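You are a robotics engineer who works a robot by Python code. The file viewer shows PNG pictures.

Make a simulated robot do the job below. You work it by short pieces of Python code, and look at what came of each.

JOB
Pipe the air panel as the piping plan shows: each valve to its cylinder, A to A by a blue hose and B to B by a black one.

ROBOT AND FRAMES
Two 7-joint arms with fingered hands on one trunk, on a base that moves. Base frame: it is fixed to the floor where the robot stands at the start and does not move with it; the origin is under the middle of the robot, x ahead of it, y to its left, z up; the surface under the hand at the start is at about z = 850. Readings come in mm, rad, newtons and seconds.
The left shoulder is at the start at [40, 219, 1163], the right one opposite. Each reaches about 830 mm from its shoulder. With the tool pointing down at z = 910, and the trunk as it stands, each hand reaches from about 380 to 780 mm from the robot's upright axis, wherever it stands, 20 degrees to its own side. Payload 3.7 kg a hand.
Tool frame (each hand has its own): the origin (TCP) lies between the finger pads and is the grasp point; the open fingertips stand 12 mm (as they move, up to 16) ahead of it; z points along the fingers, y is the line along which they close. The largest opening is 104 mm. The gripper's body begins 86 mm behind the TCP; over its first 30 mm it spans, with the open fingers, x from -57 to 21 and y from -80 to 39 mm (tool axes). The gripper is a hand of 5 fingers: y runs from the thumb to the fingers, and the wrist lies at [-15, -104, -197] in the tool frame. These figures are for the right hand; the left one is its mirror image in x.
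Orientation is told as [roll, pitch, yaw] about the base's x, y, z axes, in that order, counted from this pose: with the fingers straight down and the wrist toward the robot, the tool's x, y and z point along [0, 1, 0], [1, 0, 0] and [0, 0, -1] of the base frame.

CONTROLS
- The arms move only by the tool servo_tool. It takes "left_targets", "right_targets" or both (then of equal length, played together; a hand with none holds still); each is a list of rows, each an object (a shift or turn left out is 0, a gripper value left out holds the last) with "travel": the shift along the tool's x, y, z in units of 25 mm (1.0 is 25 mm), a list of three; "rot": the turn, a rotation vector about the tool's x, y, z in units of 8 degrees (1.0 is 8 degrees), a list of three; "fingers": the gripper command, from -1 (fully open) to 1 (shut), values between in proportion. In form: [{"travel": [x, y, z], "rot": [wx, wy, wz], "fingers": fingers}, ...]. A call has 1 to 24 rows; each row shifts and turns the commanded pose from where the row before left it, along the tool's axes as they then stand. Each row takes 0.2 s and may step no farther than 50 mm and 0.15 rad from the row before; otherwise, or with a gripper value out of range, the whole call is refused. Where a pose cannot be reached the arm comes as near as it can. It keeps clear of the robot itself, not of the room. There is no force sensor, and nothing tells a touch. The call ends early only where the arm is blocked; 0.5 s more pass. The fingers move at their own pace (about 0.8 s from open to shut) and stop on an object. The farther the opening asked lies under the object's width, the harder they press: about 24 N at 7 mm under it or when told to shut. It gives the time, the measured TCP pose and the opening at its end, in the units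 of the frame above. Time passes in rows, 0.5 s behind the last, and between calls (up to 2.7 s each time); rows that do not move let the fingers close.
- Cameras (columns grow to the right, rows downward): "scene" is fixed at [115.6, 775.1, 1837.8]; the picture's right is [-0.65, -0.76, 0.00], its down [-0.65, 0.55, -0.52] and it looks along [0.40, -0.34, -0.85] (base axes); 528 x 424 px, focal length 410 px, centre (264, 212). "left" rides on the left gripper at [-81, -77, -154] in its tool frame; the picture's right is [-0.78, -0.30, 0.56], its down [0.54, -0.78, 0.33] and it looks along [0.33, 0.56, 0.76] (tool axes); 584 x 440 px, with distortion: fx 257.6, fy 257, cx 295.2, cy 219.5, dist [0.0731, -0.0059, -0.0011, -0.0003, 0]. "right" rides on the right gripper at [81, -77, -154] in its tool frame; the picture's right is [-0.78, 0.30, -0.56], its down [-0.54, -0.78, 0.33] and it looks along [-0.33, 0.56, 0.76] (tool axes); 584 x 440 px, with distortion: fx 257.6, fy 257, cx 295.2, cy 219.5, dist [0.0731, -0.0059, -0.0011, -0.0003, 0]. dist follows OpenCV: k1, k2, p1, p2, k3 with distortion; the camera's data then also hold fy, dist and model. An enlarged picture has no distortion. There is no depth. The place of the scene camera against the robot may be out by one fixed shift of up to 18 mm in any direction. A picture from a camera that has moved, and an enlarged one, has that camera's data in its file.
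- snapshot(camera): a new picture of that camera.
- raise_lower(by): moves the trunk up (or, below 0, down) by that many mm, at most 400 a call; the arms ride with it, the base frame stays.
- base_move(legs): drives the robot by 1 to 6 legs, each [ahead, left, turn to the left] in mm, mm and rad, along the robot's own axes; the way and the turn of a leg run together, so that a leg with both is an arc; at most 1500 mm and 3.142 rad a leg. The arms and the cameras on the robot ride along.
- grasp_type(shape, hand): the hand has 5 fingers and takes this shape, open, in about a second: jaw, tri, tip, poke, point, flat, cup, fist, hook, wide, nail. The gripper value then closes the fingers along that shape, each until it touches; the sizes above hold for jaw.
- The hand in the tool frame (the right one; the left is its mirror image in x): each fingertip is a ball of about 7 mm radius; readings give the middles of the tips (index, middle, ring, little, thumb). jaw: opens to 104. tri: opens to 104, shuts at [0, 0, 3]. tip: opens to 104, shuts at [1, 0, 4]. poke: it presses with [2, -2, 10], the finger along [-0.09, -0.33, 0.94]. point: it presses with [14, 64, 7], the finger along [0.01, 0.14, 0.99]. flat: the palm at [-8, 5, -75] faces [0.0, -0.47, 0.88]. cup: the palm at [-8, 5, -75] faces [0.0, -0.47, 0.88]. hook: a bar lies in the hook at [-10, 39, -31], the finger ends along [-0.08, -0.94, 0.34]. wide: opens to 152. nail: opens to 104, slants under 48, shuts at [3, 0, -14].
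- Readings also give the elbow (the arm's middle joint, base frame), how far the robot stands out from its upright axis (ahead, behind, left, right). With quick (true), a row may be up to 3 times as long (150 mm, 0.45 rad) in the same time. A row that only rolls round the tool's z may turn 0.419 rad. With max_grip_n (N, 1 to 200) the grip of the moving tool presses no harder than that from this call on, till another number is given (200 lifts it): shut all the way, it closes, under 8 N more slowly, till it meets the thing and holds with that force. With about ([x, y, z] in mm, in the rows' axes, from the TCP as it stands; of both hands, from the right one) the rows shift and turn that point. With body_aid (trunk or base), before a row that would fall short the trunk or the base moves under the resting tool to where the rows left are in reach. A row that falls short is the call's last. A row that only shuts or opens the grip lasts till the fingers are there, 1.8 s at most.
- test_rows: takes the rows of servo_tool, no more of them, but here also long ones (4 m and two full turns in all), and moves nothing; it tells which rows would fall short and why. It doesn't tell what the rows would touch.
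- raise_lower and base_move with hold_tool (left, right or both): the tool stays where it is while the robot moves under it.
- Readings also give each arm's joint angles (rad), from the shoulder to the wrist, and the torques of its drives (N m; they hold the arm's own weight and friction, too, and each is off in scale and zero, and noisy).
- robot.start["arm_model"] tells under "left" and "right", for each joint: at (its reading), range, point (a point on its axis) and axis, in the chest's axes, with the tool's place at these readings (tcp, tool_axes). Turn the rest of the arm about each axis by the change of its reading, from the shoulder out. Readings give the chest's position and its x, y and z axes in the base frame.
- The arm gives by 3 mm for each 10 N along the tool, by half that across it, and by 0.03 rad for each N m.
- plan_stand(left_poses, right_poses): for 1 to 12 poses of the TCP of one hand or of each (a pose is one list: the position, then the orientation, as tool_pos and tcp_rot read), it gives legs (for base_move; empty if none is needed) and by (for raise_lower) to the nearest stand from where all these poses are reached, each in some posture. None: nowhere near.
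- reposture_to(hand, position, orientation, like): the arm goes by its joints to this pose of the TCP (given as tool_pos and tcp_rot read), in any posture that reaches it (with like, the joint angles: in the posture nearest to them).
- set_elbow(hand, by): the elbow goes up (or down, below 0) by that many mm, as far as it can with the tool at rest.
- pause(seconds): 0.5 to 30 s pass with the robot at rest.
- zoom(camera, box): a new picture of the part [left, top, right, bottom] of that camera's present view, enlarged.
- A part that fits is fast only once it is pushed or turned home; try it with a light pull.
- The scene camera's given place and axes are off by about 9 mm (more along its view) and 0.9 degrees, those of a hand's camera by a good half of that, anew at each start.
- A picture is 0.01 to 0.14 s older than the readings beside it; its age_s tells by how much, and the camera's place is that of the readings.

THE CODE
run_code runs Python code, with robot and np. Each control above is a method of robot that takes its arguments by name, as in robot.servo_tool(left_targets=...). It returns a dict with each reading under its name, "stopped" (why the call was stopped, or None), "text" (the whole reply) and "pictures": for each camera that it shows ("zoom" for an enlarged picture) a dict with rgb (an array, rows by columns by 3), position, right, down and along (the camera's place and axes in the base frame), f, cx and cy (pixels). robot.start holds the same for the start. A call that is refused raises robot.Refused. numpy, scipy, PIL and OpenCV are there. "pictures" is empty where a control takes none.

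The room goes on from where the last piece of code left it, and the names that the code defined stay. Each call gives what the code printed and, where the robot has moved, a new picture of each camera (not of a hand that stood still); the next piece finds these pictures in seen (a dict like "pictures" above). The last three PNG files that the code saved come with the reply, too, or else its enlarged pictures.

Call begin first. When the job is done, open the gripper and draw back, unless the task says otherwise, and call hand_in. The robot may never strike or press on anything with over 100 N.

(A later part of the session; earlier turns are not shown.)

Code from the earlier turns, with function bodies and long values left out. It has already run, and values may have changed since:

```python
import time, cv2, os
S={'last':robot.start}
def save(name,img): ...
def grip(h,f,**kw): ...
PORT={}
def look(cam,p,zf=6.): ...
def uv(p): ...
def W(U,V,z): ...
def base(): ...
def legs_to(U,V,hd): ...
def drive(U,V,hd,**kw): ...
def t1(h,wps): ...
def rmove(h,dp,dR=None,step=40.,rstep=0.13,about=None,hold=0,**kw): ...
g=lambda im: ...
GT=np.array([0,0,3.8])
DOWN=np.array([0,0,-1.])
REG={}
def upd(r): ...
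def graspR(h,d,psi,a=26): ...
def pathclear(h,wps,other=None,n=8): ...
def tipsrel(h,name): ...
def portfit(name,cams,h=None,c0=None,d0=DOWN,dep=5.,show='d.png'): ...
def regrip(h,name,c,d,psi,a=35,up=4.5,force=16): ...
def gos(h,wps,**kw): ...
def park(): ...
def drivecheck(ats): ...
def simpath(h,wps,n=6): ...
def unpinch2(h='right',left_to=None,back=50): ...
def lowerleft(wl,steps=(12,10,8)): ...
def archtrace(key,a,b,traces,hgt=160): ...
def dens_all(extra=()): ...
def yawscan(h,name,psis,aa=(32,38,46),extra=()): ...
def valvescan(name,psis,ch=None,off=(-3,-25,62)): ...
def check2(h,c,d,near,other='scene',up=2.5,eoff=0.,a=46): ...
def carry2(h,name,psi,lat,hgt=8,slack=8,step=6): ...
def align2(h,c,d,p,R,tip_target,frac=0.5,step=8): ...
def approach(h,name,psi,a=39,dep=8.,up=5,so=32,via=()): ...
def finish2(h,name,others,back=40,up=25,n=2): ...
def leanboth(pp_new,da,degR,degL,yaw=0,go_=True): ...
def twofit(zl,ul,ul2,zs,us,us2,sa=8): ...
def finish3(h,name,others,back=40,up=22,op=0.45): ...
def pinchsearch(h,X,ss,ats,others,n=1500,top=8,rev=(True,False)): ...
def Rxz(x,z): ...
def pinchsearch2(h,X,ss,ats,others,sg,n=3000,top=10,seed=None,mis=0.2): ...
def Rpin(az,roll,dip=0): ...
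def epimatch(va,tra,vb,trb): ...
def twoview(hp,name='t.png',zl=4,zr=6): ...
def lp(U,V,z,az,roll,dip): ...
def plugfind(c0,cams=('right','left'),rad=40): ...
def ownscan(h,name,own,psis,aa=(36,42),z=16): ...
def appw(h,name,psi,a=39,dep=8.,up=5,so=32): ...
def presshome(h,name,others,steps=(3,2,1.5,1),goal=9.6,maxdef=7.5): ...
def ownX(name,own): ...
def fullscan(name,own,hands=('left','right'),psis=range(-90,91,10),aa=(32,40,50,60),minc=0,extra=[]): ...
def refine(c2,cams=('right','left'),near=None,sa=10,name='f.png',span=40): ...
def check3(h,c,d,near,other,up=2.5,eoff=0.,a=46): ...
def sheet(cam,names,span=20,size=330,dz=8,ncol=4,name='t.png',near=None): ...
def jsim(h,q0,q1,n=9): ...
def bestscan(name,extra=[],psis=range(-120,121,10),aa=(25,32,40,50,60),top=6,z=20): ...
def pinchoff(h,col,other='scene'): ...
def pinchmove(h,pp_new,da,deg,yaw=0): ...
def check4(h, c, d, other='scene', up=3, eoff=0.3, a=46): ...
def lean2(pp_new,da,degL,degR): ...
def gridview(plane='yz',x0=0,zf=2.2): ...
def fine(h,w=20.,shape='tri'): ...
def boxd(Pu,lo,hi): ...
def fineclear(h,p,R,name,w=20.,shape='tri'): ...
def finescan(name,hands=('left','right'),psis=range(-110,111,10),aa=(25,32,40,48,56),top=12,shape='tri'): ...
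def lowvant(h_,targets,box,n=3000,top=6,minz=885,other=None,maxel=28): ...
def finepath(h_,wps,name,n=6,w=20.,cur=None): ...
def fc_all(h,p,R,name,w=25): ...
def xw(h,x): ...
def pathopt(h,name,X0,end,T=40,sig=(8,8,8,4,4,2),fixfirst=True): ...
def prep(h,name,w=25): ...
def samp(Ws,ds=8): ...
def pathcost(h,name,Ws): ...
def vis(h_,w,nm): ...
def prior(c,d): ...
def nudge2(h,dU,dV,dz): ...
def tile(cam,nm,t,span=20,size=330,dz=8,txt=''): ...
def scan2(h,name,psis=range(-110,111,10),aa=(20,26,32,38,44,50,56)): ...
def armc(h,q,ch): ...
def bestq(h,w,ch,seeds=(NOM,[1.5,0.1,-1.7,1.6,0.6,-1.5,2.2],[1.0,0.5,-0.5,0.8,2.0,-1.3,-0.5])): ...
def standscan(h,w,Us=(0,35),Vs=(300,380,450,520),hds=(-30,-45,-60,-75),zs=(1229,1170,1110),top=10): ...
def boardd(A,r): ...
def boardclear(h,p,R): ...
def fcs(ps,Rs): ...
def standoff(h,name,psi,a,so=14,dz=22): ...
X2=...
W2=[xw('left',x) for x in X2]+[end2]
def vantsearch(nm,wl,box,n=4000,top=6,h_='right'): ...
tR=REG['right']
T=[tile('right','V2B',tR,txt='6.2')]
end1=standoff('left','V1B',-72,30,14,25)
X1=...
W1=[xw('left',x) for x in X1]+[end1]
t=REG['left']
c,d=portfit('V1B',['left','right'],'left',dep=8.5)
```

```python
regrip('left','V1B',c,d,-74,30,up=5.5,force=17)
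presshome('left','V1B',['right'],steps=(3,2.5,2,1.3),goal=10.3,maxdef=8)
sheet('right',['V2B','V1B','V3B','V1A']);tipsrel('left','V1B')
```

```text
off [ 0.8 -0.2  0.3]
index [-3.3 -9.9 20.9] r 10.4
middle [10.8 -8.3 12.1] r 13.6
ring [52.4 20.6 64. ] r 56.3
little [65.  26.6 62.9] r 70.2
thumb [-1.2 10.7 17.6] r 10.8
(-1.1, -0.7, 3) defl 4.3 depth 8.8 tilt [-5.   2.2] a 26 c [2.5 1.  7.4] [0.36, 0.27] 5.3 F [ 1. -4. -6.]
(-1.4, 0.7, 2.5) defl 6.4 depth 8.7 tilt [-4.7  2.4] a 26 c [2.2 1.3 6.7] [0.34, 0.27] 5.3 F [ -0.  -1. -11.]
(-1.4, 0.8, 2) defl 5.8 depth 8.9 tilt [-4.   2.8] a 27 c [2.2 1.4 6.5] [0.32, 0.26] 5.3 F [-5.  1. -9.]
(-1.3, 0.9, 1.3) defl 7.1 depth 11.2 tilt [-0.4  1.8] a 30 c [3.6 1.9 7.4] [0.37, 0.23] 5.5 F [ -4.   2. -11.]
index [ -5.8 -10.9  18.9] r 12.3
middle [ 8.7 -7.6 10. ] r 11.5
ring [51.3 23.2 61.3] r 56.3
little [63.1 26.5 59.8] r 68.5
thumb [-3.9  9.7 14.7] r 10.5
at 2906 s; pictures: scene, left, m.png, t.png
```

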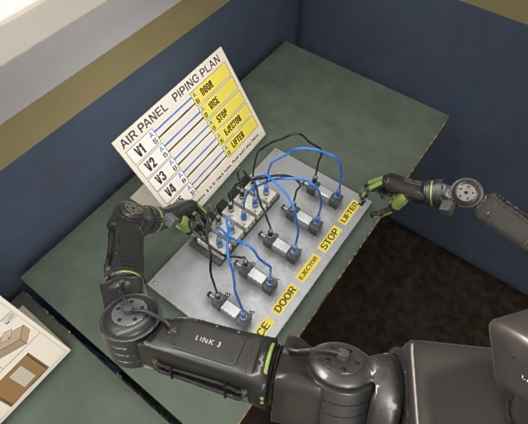

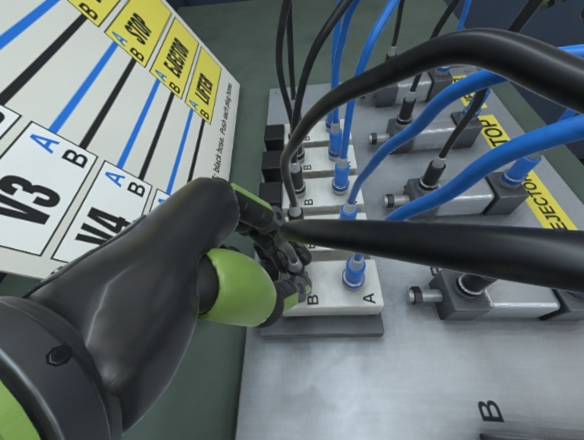

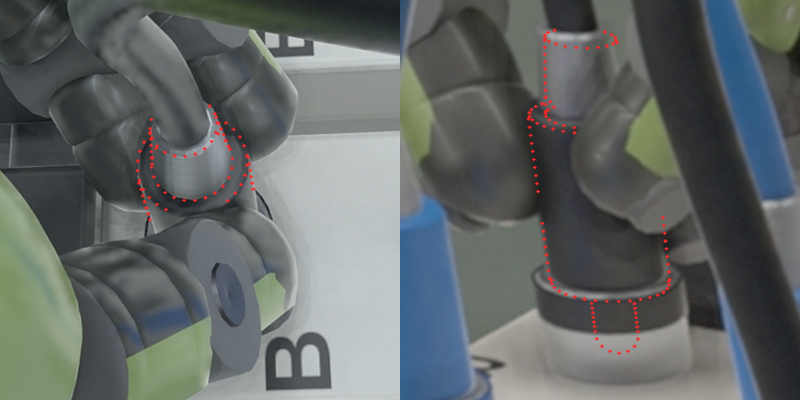

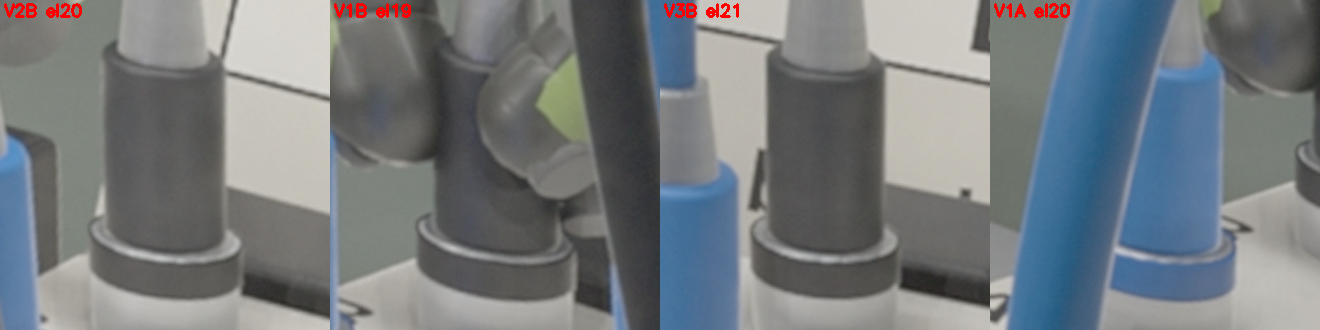

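```python
tR=REG['right'];T=[tile('right','V1B',tR,txt='7.1')]
for st in ((0,0.3,1.2),(0,0,1.0)):
    nudge2('left',*st);T.append(tile('right','V1B',tR,txt='%.1f'%S['defl']))
nudge2('left',2.5,-1.0,-5)
rmove('left',[0,0,max(0,S['defl']-4)],step=4);grip('left',0.55,max_grip_n=10)
t=REG['left'];gos('left',[(w[0]-t,w[1]) for w in (W1[4],W1[2],W1[1],W1[0])],step=8,rstep=0.04)
T.append(tile('right','V1B',tR,txt='free'));save('u.png',np.hstack(T))
sheet('right',['V1B','V2B','V3B','V4B','V5B','V1A','V2A','V3A','V4A','V5A','ejA','ejB'])
```

```text
(0, 0.3, 1.2) defl 8.1 5.4 F [ -1.  -1. -15.]
(0, 0, 1.0) defl 8.9 5.5 F [ -0.  -0. -17.]
(2.5, -1.0, -5) defl 4.2 5.1 F [ 2. -1. -8.]
left at [ 606.9  536.2 1014.4] err [-1.67 -1.01 -0.38] [-0.09  0.02  0.1 ] w 25.2
at 2913 s; pictures: scene, left, u.png, t.png
```

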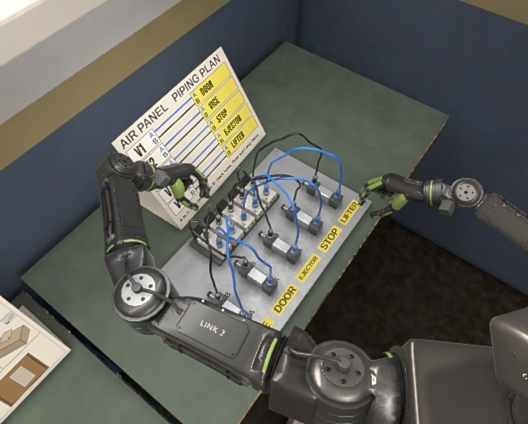

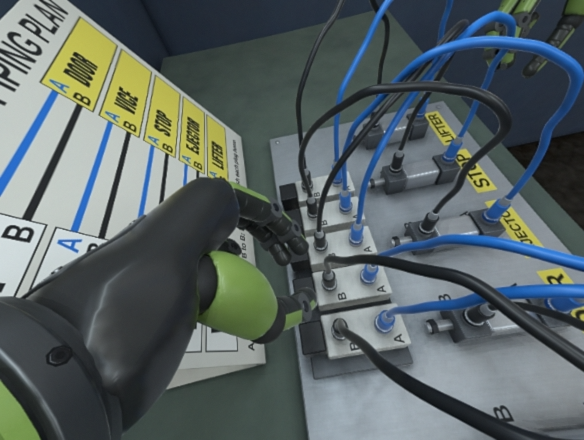

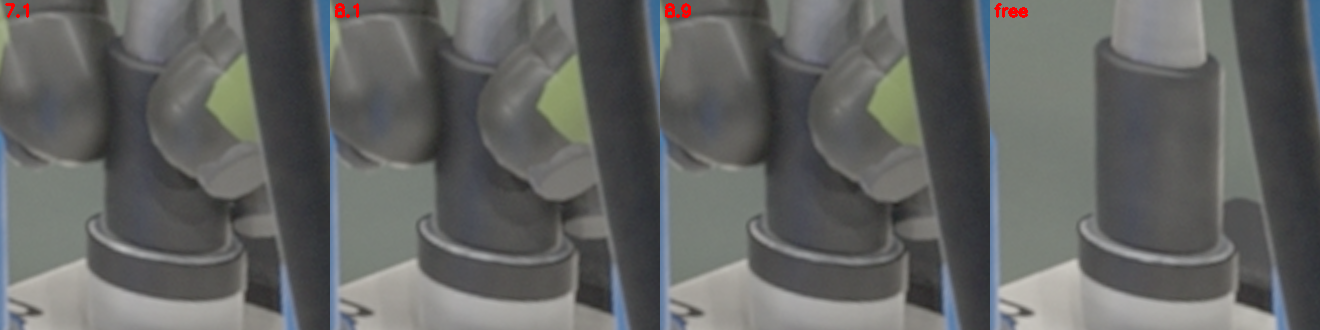

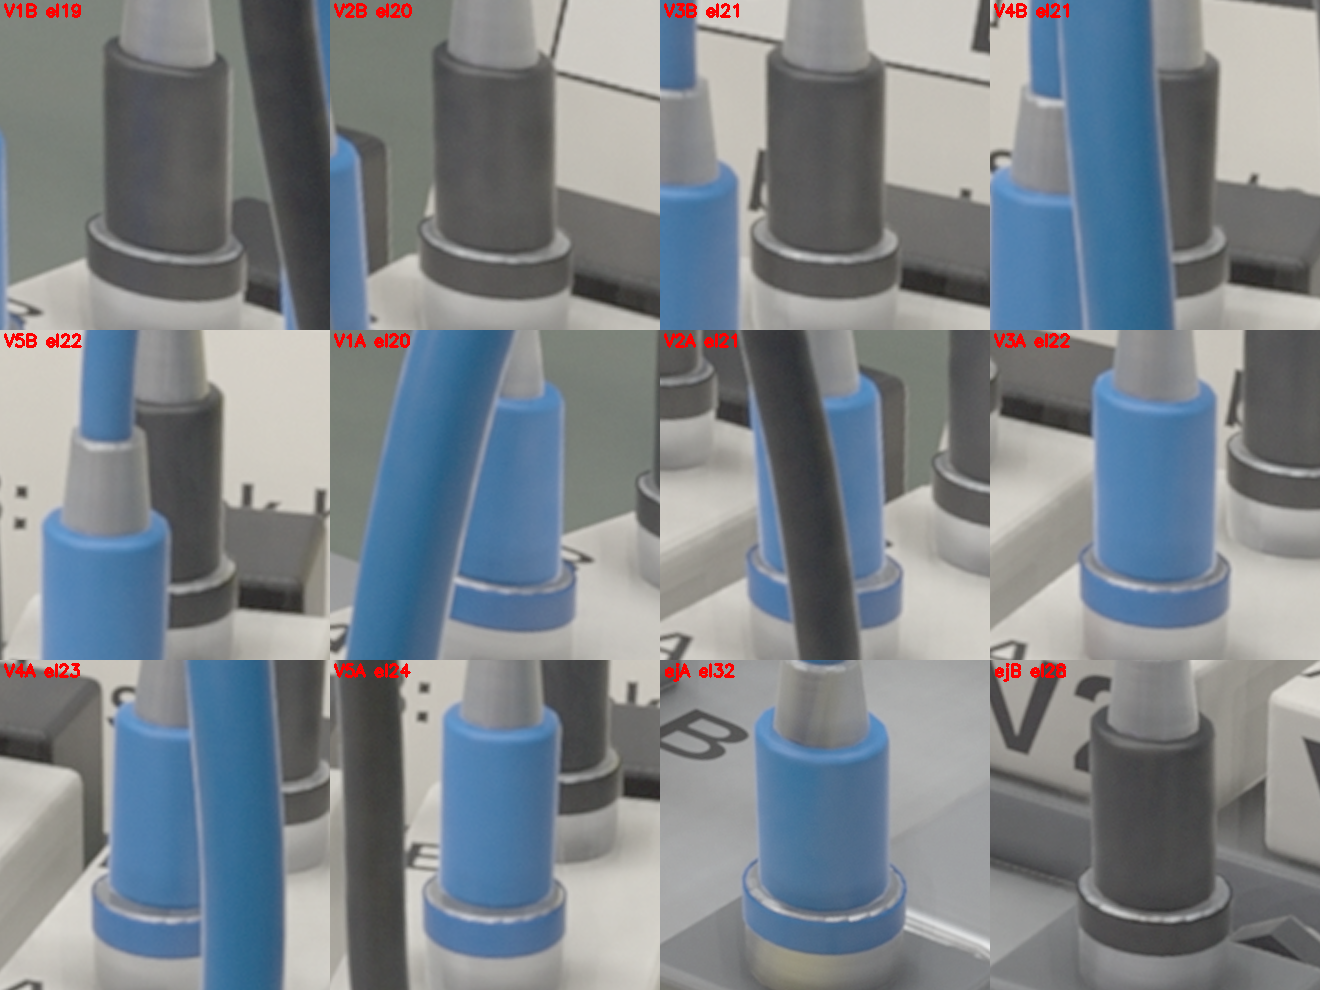

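```python
wl=[W2[1],W2[0],xw('left',(600,400,1270,-65,30,0))];print(t1('left',wl),simpath('left',wl));gos('left',wl,step=20,quiet=True)
sheet('right',['viceA','viceB','doorA','doorB','ejA','ejB','stopA','stopB','liftA','liftB'],ncol=5,size=300,near=PORT['ejB'])
```

```text
every row is in reach [(0.53, 113, 539, [546, 670, 1225]), (0.33, 159, 557, [542, 684, 1252]), (0.36, 191, 492, [525, 729, 1250])]
at 2917 s; pictures: scene, left, t.png
```

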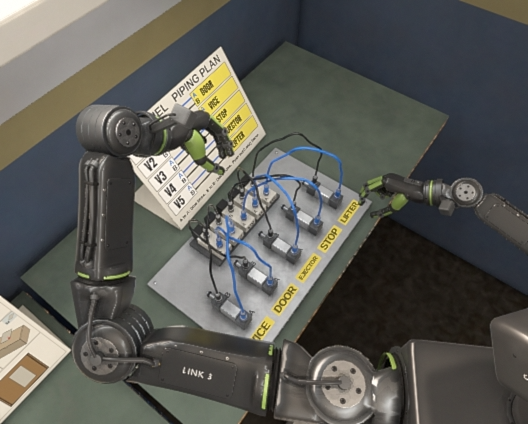

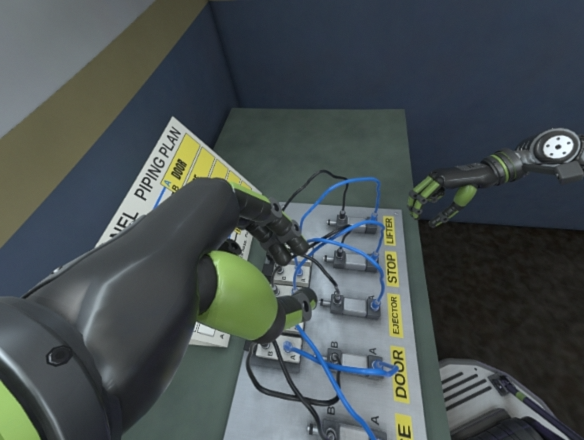

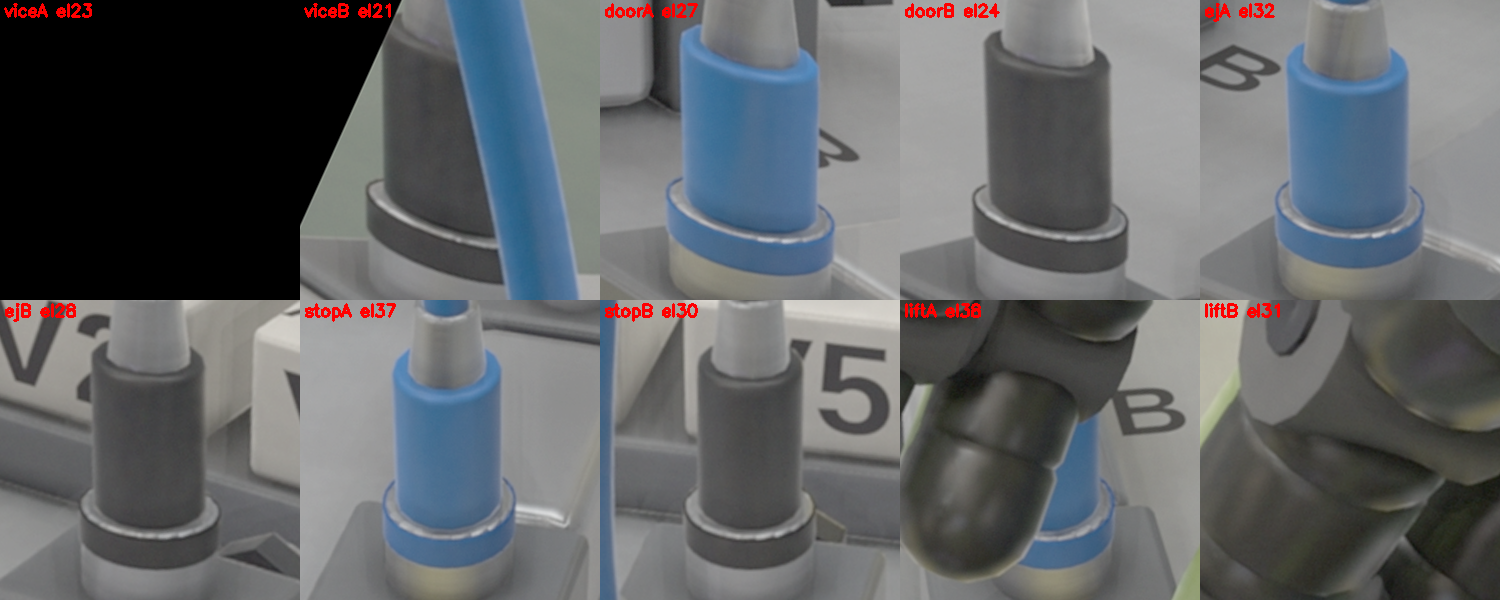

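```python
for x in [(300,90,975,-20,34,-22),(290,110,975,-25,36,-22),(280,120,975,-15,34,-22)]:
    w=xw('right',x);print(x,[vis('right',w,n)[1::2] for n in('viceA','liftA','liftB')],simpath('right',[w]))
gos('right',[xw('right',(290,100,975,-25,36,-22))],step=25,quiet=True)
sheet('right',['stopA','stopB','liftA','liftB','V5A','V5B','V4A','V4B'],near=PORT['stopB'],name='u.png')
gos('right',[xw('right',(300,190,975,0,36,-22))],step=25,quiet=True)
sheet('right',['viceA','viceB','doorA','doorB','V1A','V2A','V1B','V2B'],near=PORT['doorB'])
```

```text
(300, 90, 975, -20, 34, -22) [([-72.0, 188.0], 547, 59), ([274.0, 214.0], 374, 37), ([274.0, 190.0], 439, 3)] [(0.76, 249, 386, [-173, 93, 1092])]
(290, 110, 975, -25, 36, -22) [([-75.0, 208.0], 534, 59), ([279.0, 212.0], 384, 37), ([275.0, 189.0], 449, 8)] [(0.77, 250, 375, [-194, 91, 1101])]
(280, 120, 975, -15, 34, -22) [([11.0, 174.0], 547, 65), ([305.0, 210.0], 394, 38), ([304.0, 188.0], 460, 6)] [(0.76, 250, 383, [-189, 97, 1088])]
at 2920 s; pictures: scene, right, u.png, t.png
```

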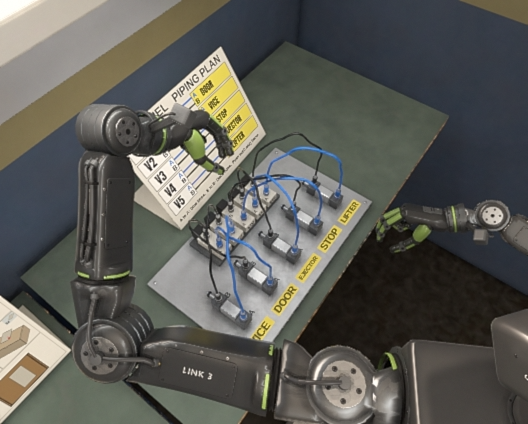

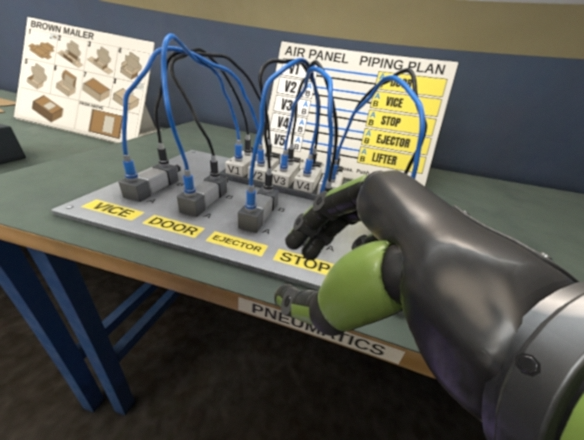

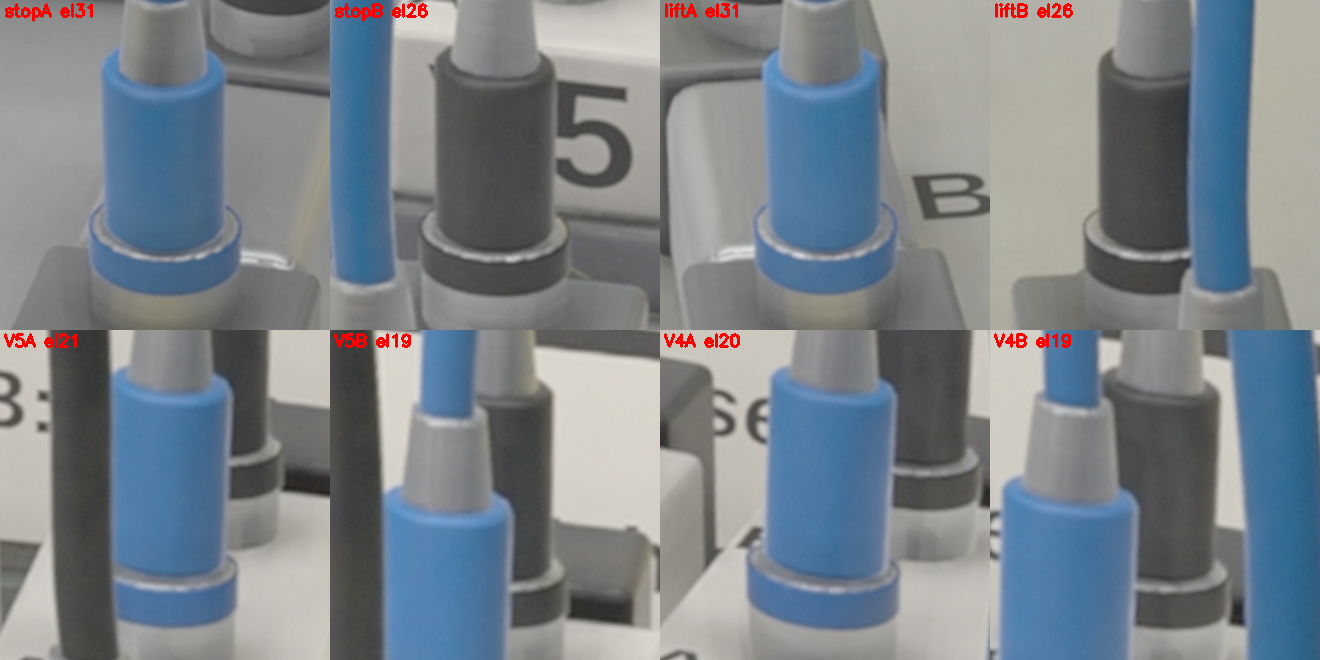

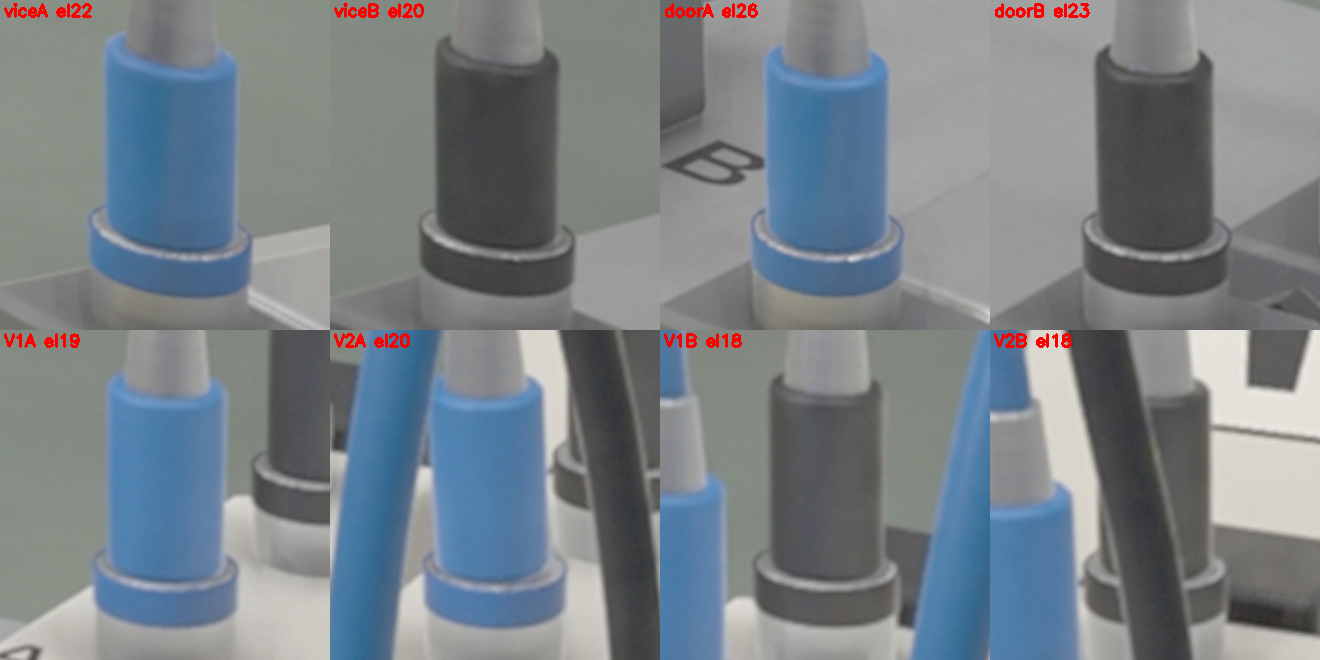

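```python
wr=[xw('right',(230,90,1120,-25,40,-10)),xw('right',(110,20,1260,-45,42,0))];print(t1('right',wr),simpath('right',wr),pathclear('right',wr));gos('right',wr,step=35,quiet=True)
wl=[xw('left',(430,220,1280,-65,33,0))];print(t1('left',wl),simpath('left',wl),pathclear('left',wl));gos('left',wl,step=35,quiet=True)
b0=uv(base()[0]);drivecheck([(b0[0]+(-20-b0[0])*t,b0[1]+(330-b0[1])*t,-60+60*t) for t in (0,0.25,0.5,0.75,1)]);print(legs_to(-20,330,0))
```

```text
every row is in reach [(0.7, 313, 364, [-226, 73, 1181]), (0.67, 459, 431, [-297, 98, 1251])] [(412, 146), (474, 255)]
every row is in reach [(0.49, 143, 476, [553, 594, 1263])] [(343, 165)]
(np.float64(23.230292405527017), np.float64(518.3837704970649), -60) [('left', [421.0, 221.0, 1282.0], 'minV', 186, 'arm', 156, 'hand', 197), ('right', [102.0, 22.0, 1263.0], 'minV', -77, 'arm', 589, 'hand', 435)]
(np.float64(12.422719304145263), np.float64(471.2878278727987), -45.0) [('left', [473.0, 287.0, 1282.0], 'minV', 263, 'arm', 209, 'hand', 192), ('right', [217.0, 12.0, 1263.0], 'minV', -118, 'arm', 526, 'hand', 342)]
(np.float64(1.6151462027635084), np.float64(424.19188524853246), -30.0) [('left', [494.0, 366.0, 1282.0], 'minV', 348, 'arm', 273, 'hand', 185), ('right', [318.0, 34.0, 1263.0], 'minV', -184, 'arm', 445, 'hand', 265)]
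(np.float64(-9.192426898618244), np.float64(377.09594262426623), -15.0) [('left', [482.0, 448.0, 1282.0], 'minV', 432, 'arm', 325, 'hand', 171), ('right', [398.0, 82.0, 1263.0], 'minV', -232, 'arm', 376, 'hand', 208)]
(np.float64(-20.0), np.float64(330.0), 0) [('left', [436.0, 526.0, 1282.0], 'minV', 510, 'arm', 379, 'hand', 199), ('right', [450.0, 150.0, 1263.0], 'minV', -244, 'arm', 319, 'hand', 172)]
[[58.94363367528599, -193.54002124702913, 1.0424101323151844]]
at 2927 s; pictures: scene, right, left
```

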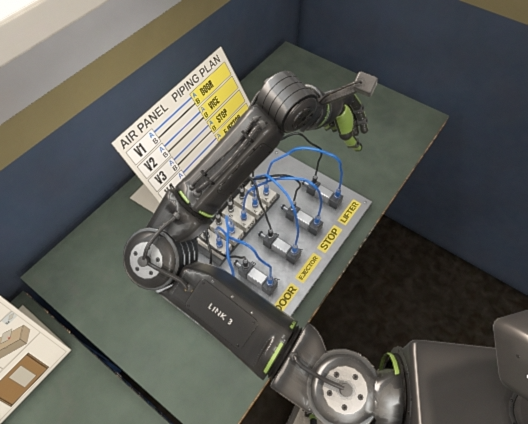

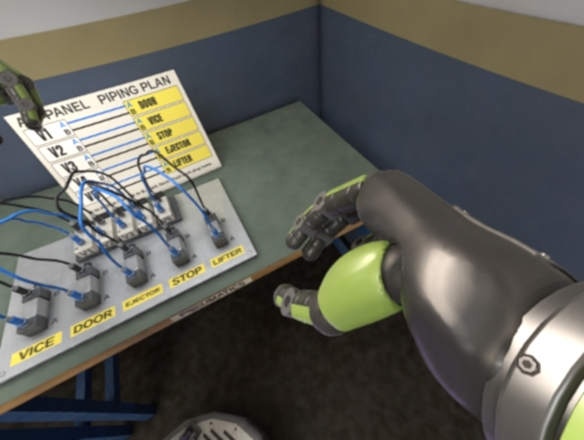

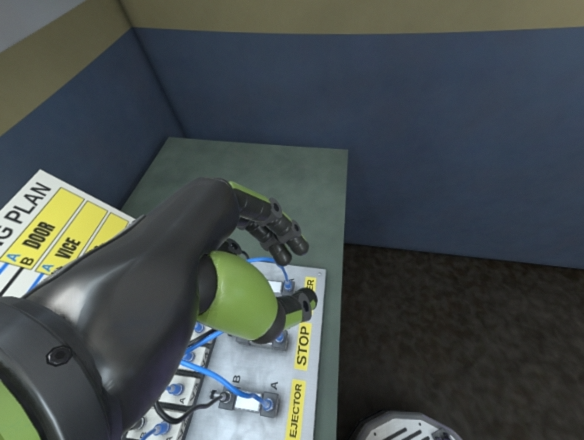

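```python
drive(-20,330,0)
wl=[xw('left',(430,470,1270,0,22,8))];print(t1('left',wl),simpath('left',wl),pathclear('left',wl));gos('left',wl,step=30,quiet=True)
upd(robot.servo_tool(left_targets=[{'fingers':-1.0}],right_targets=[{'fingers':-1.0}]))
z=look('left',W(600,310,960),2.0);save('l.png',cv2.resize(g(z['rgb']),None,fx=1.8,fy=1.8,interpolation=cv2.INTER_CUBIC))
z=robot.zoom(camera='scene',box=[175,125,395,335]);save('z.png',cv2.resize(z['pictures']['zoom']['rgb'],None,fx=2,fy=2,interpolation=cv2.INTER_CUBIC))
z=look('right',W(850,215,990),3.0);save('r.png',g(z['rgb']))
```

```text
base [-15.96 328.91] -0.1 None
every row is in reach [(0.45, 355, 376, [230, 779, 1310])] [(287, 176)]
at 2938 s; pictures: scene, right, left, l.png, z.png, r.png
```

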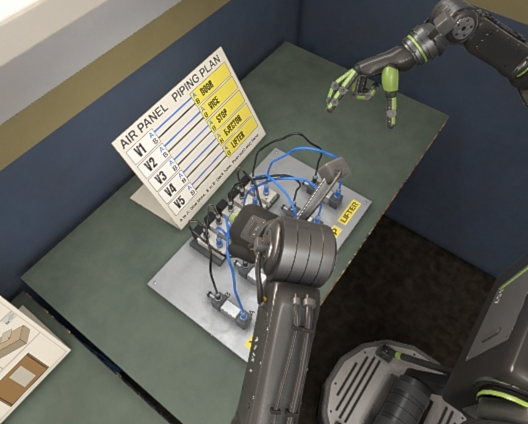

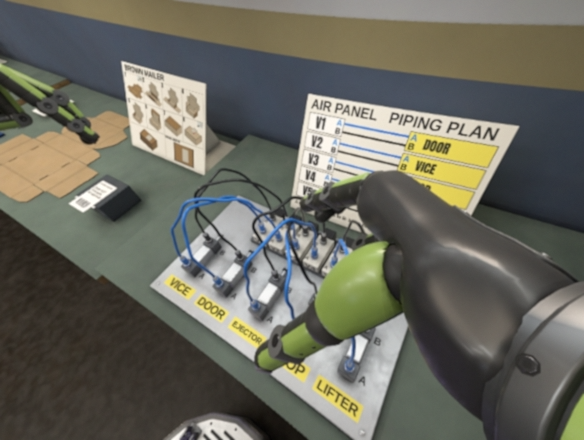

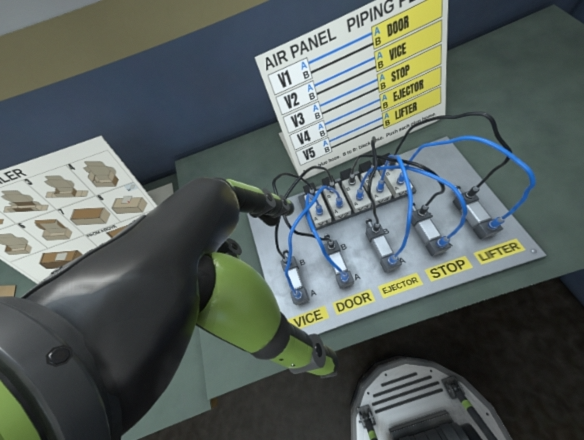

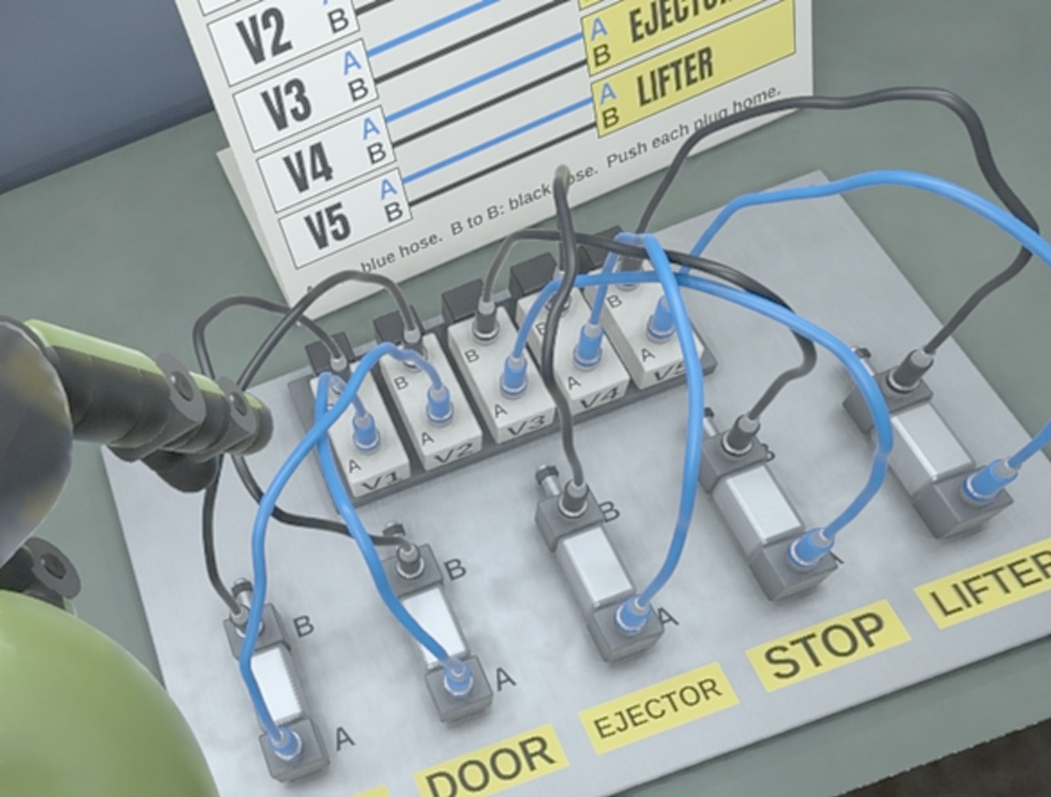

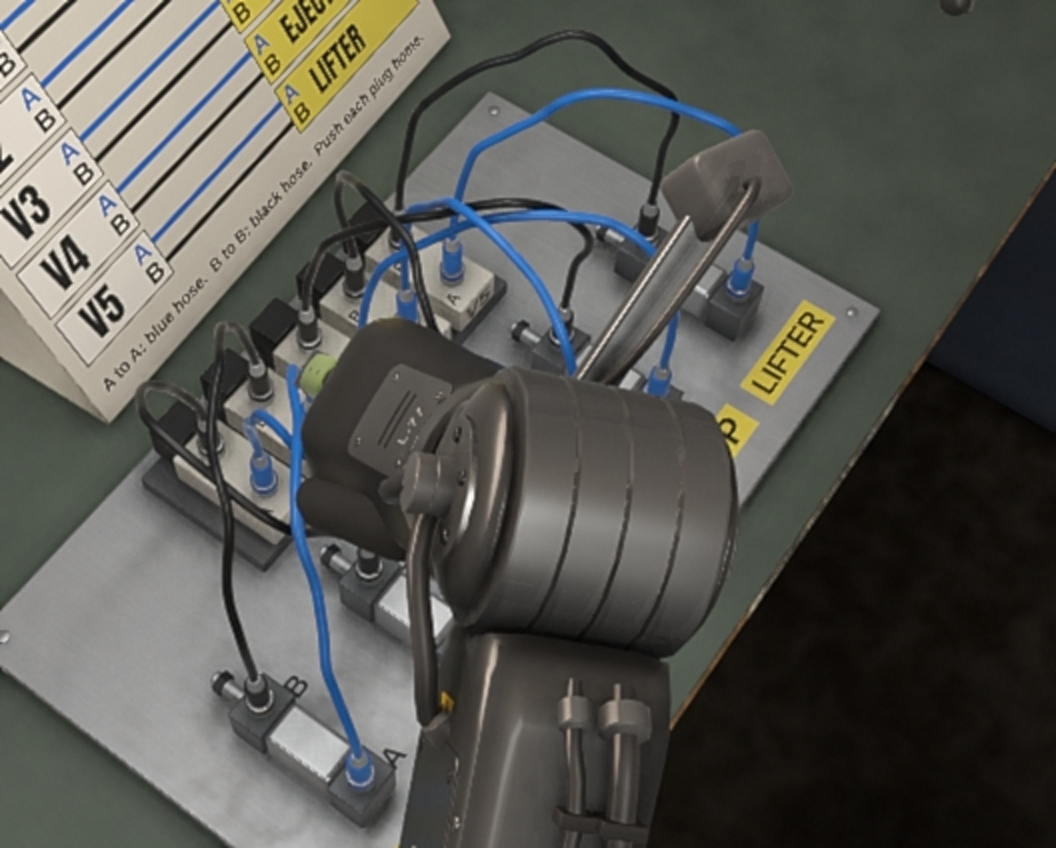

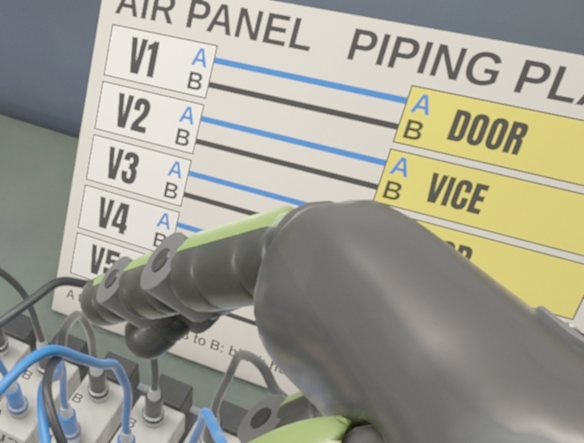

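```python
wl=[xw('left',(380,700,1290,10,35,0))];print(t1('left',wl),simpath('left',wl));gos('left',wl,step=35,quiet=True)
wr=[xw('right',(380,-30,1290,5,45,0))];print(t1('right',wr),simpath('right',wr));gos('right',wr,step=35,quiet=True)
upd(robot.pause(seconds=3))
print(S['last']['left_grip_width'],S['last']['right_grip_width'])
z=robot.zoom(camera='scene',box=[140,120,400,370]);save('z.png',cv2.resize(z['pictures']['zoom']['rgb'],None,fx=2,fy=2,interpolation=cv2.INTER_CUBIC))
```

```text
every row is in reach [(0.46, 377, 419, [44, 864, 1248])]
every row is in reach [(0.62, 334, 516, [54, -207, 1244])]
97.7 102.2
at 2948 s; pictures: scene, right, left, z.png
```

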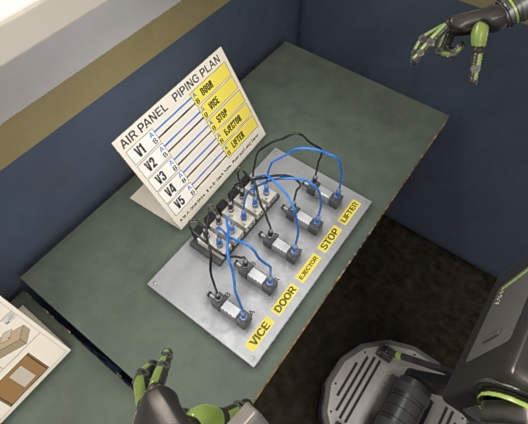

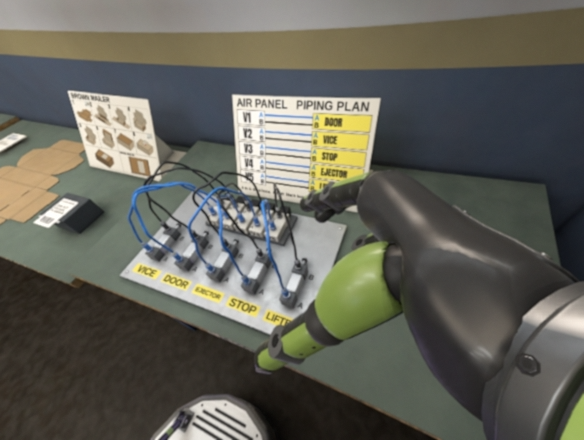

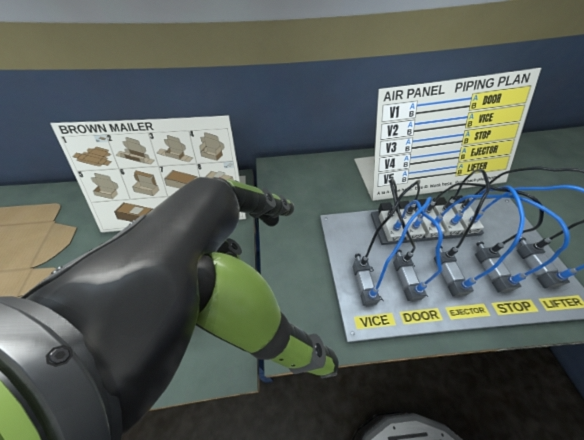

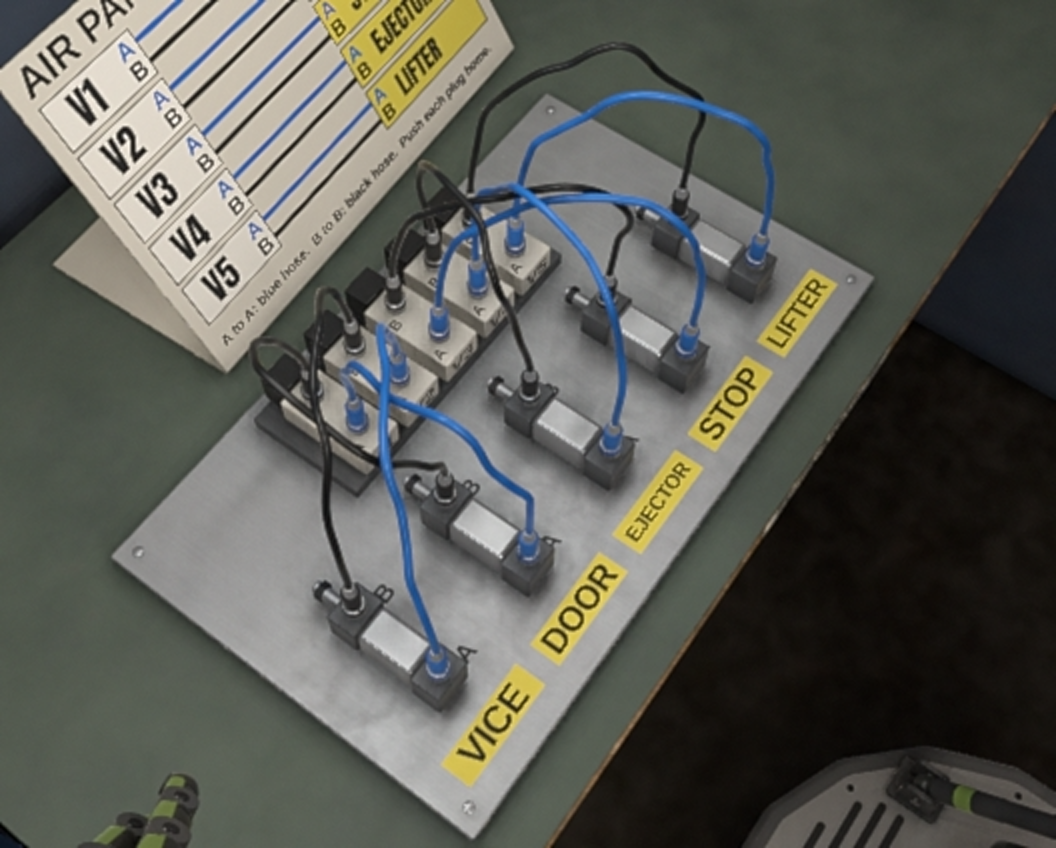

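Request:
hand_in()

```text
Handed in.
```

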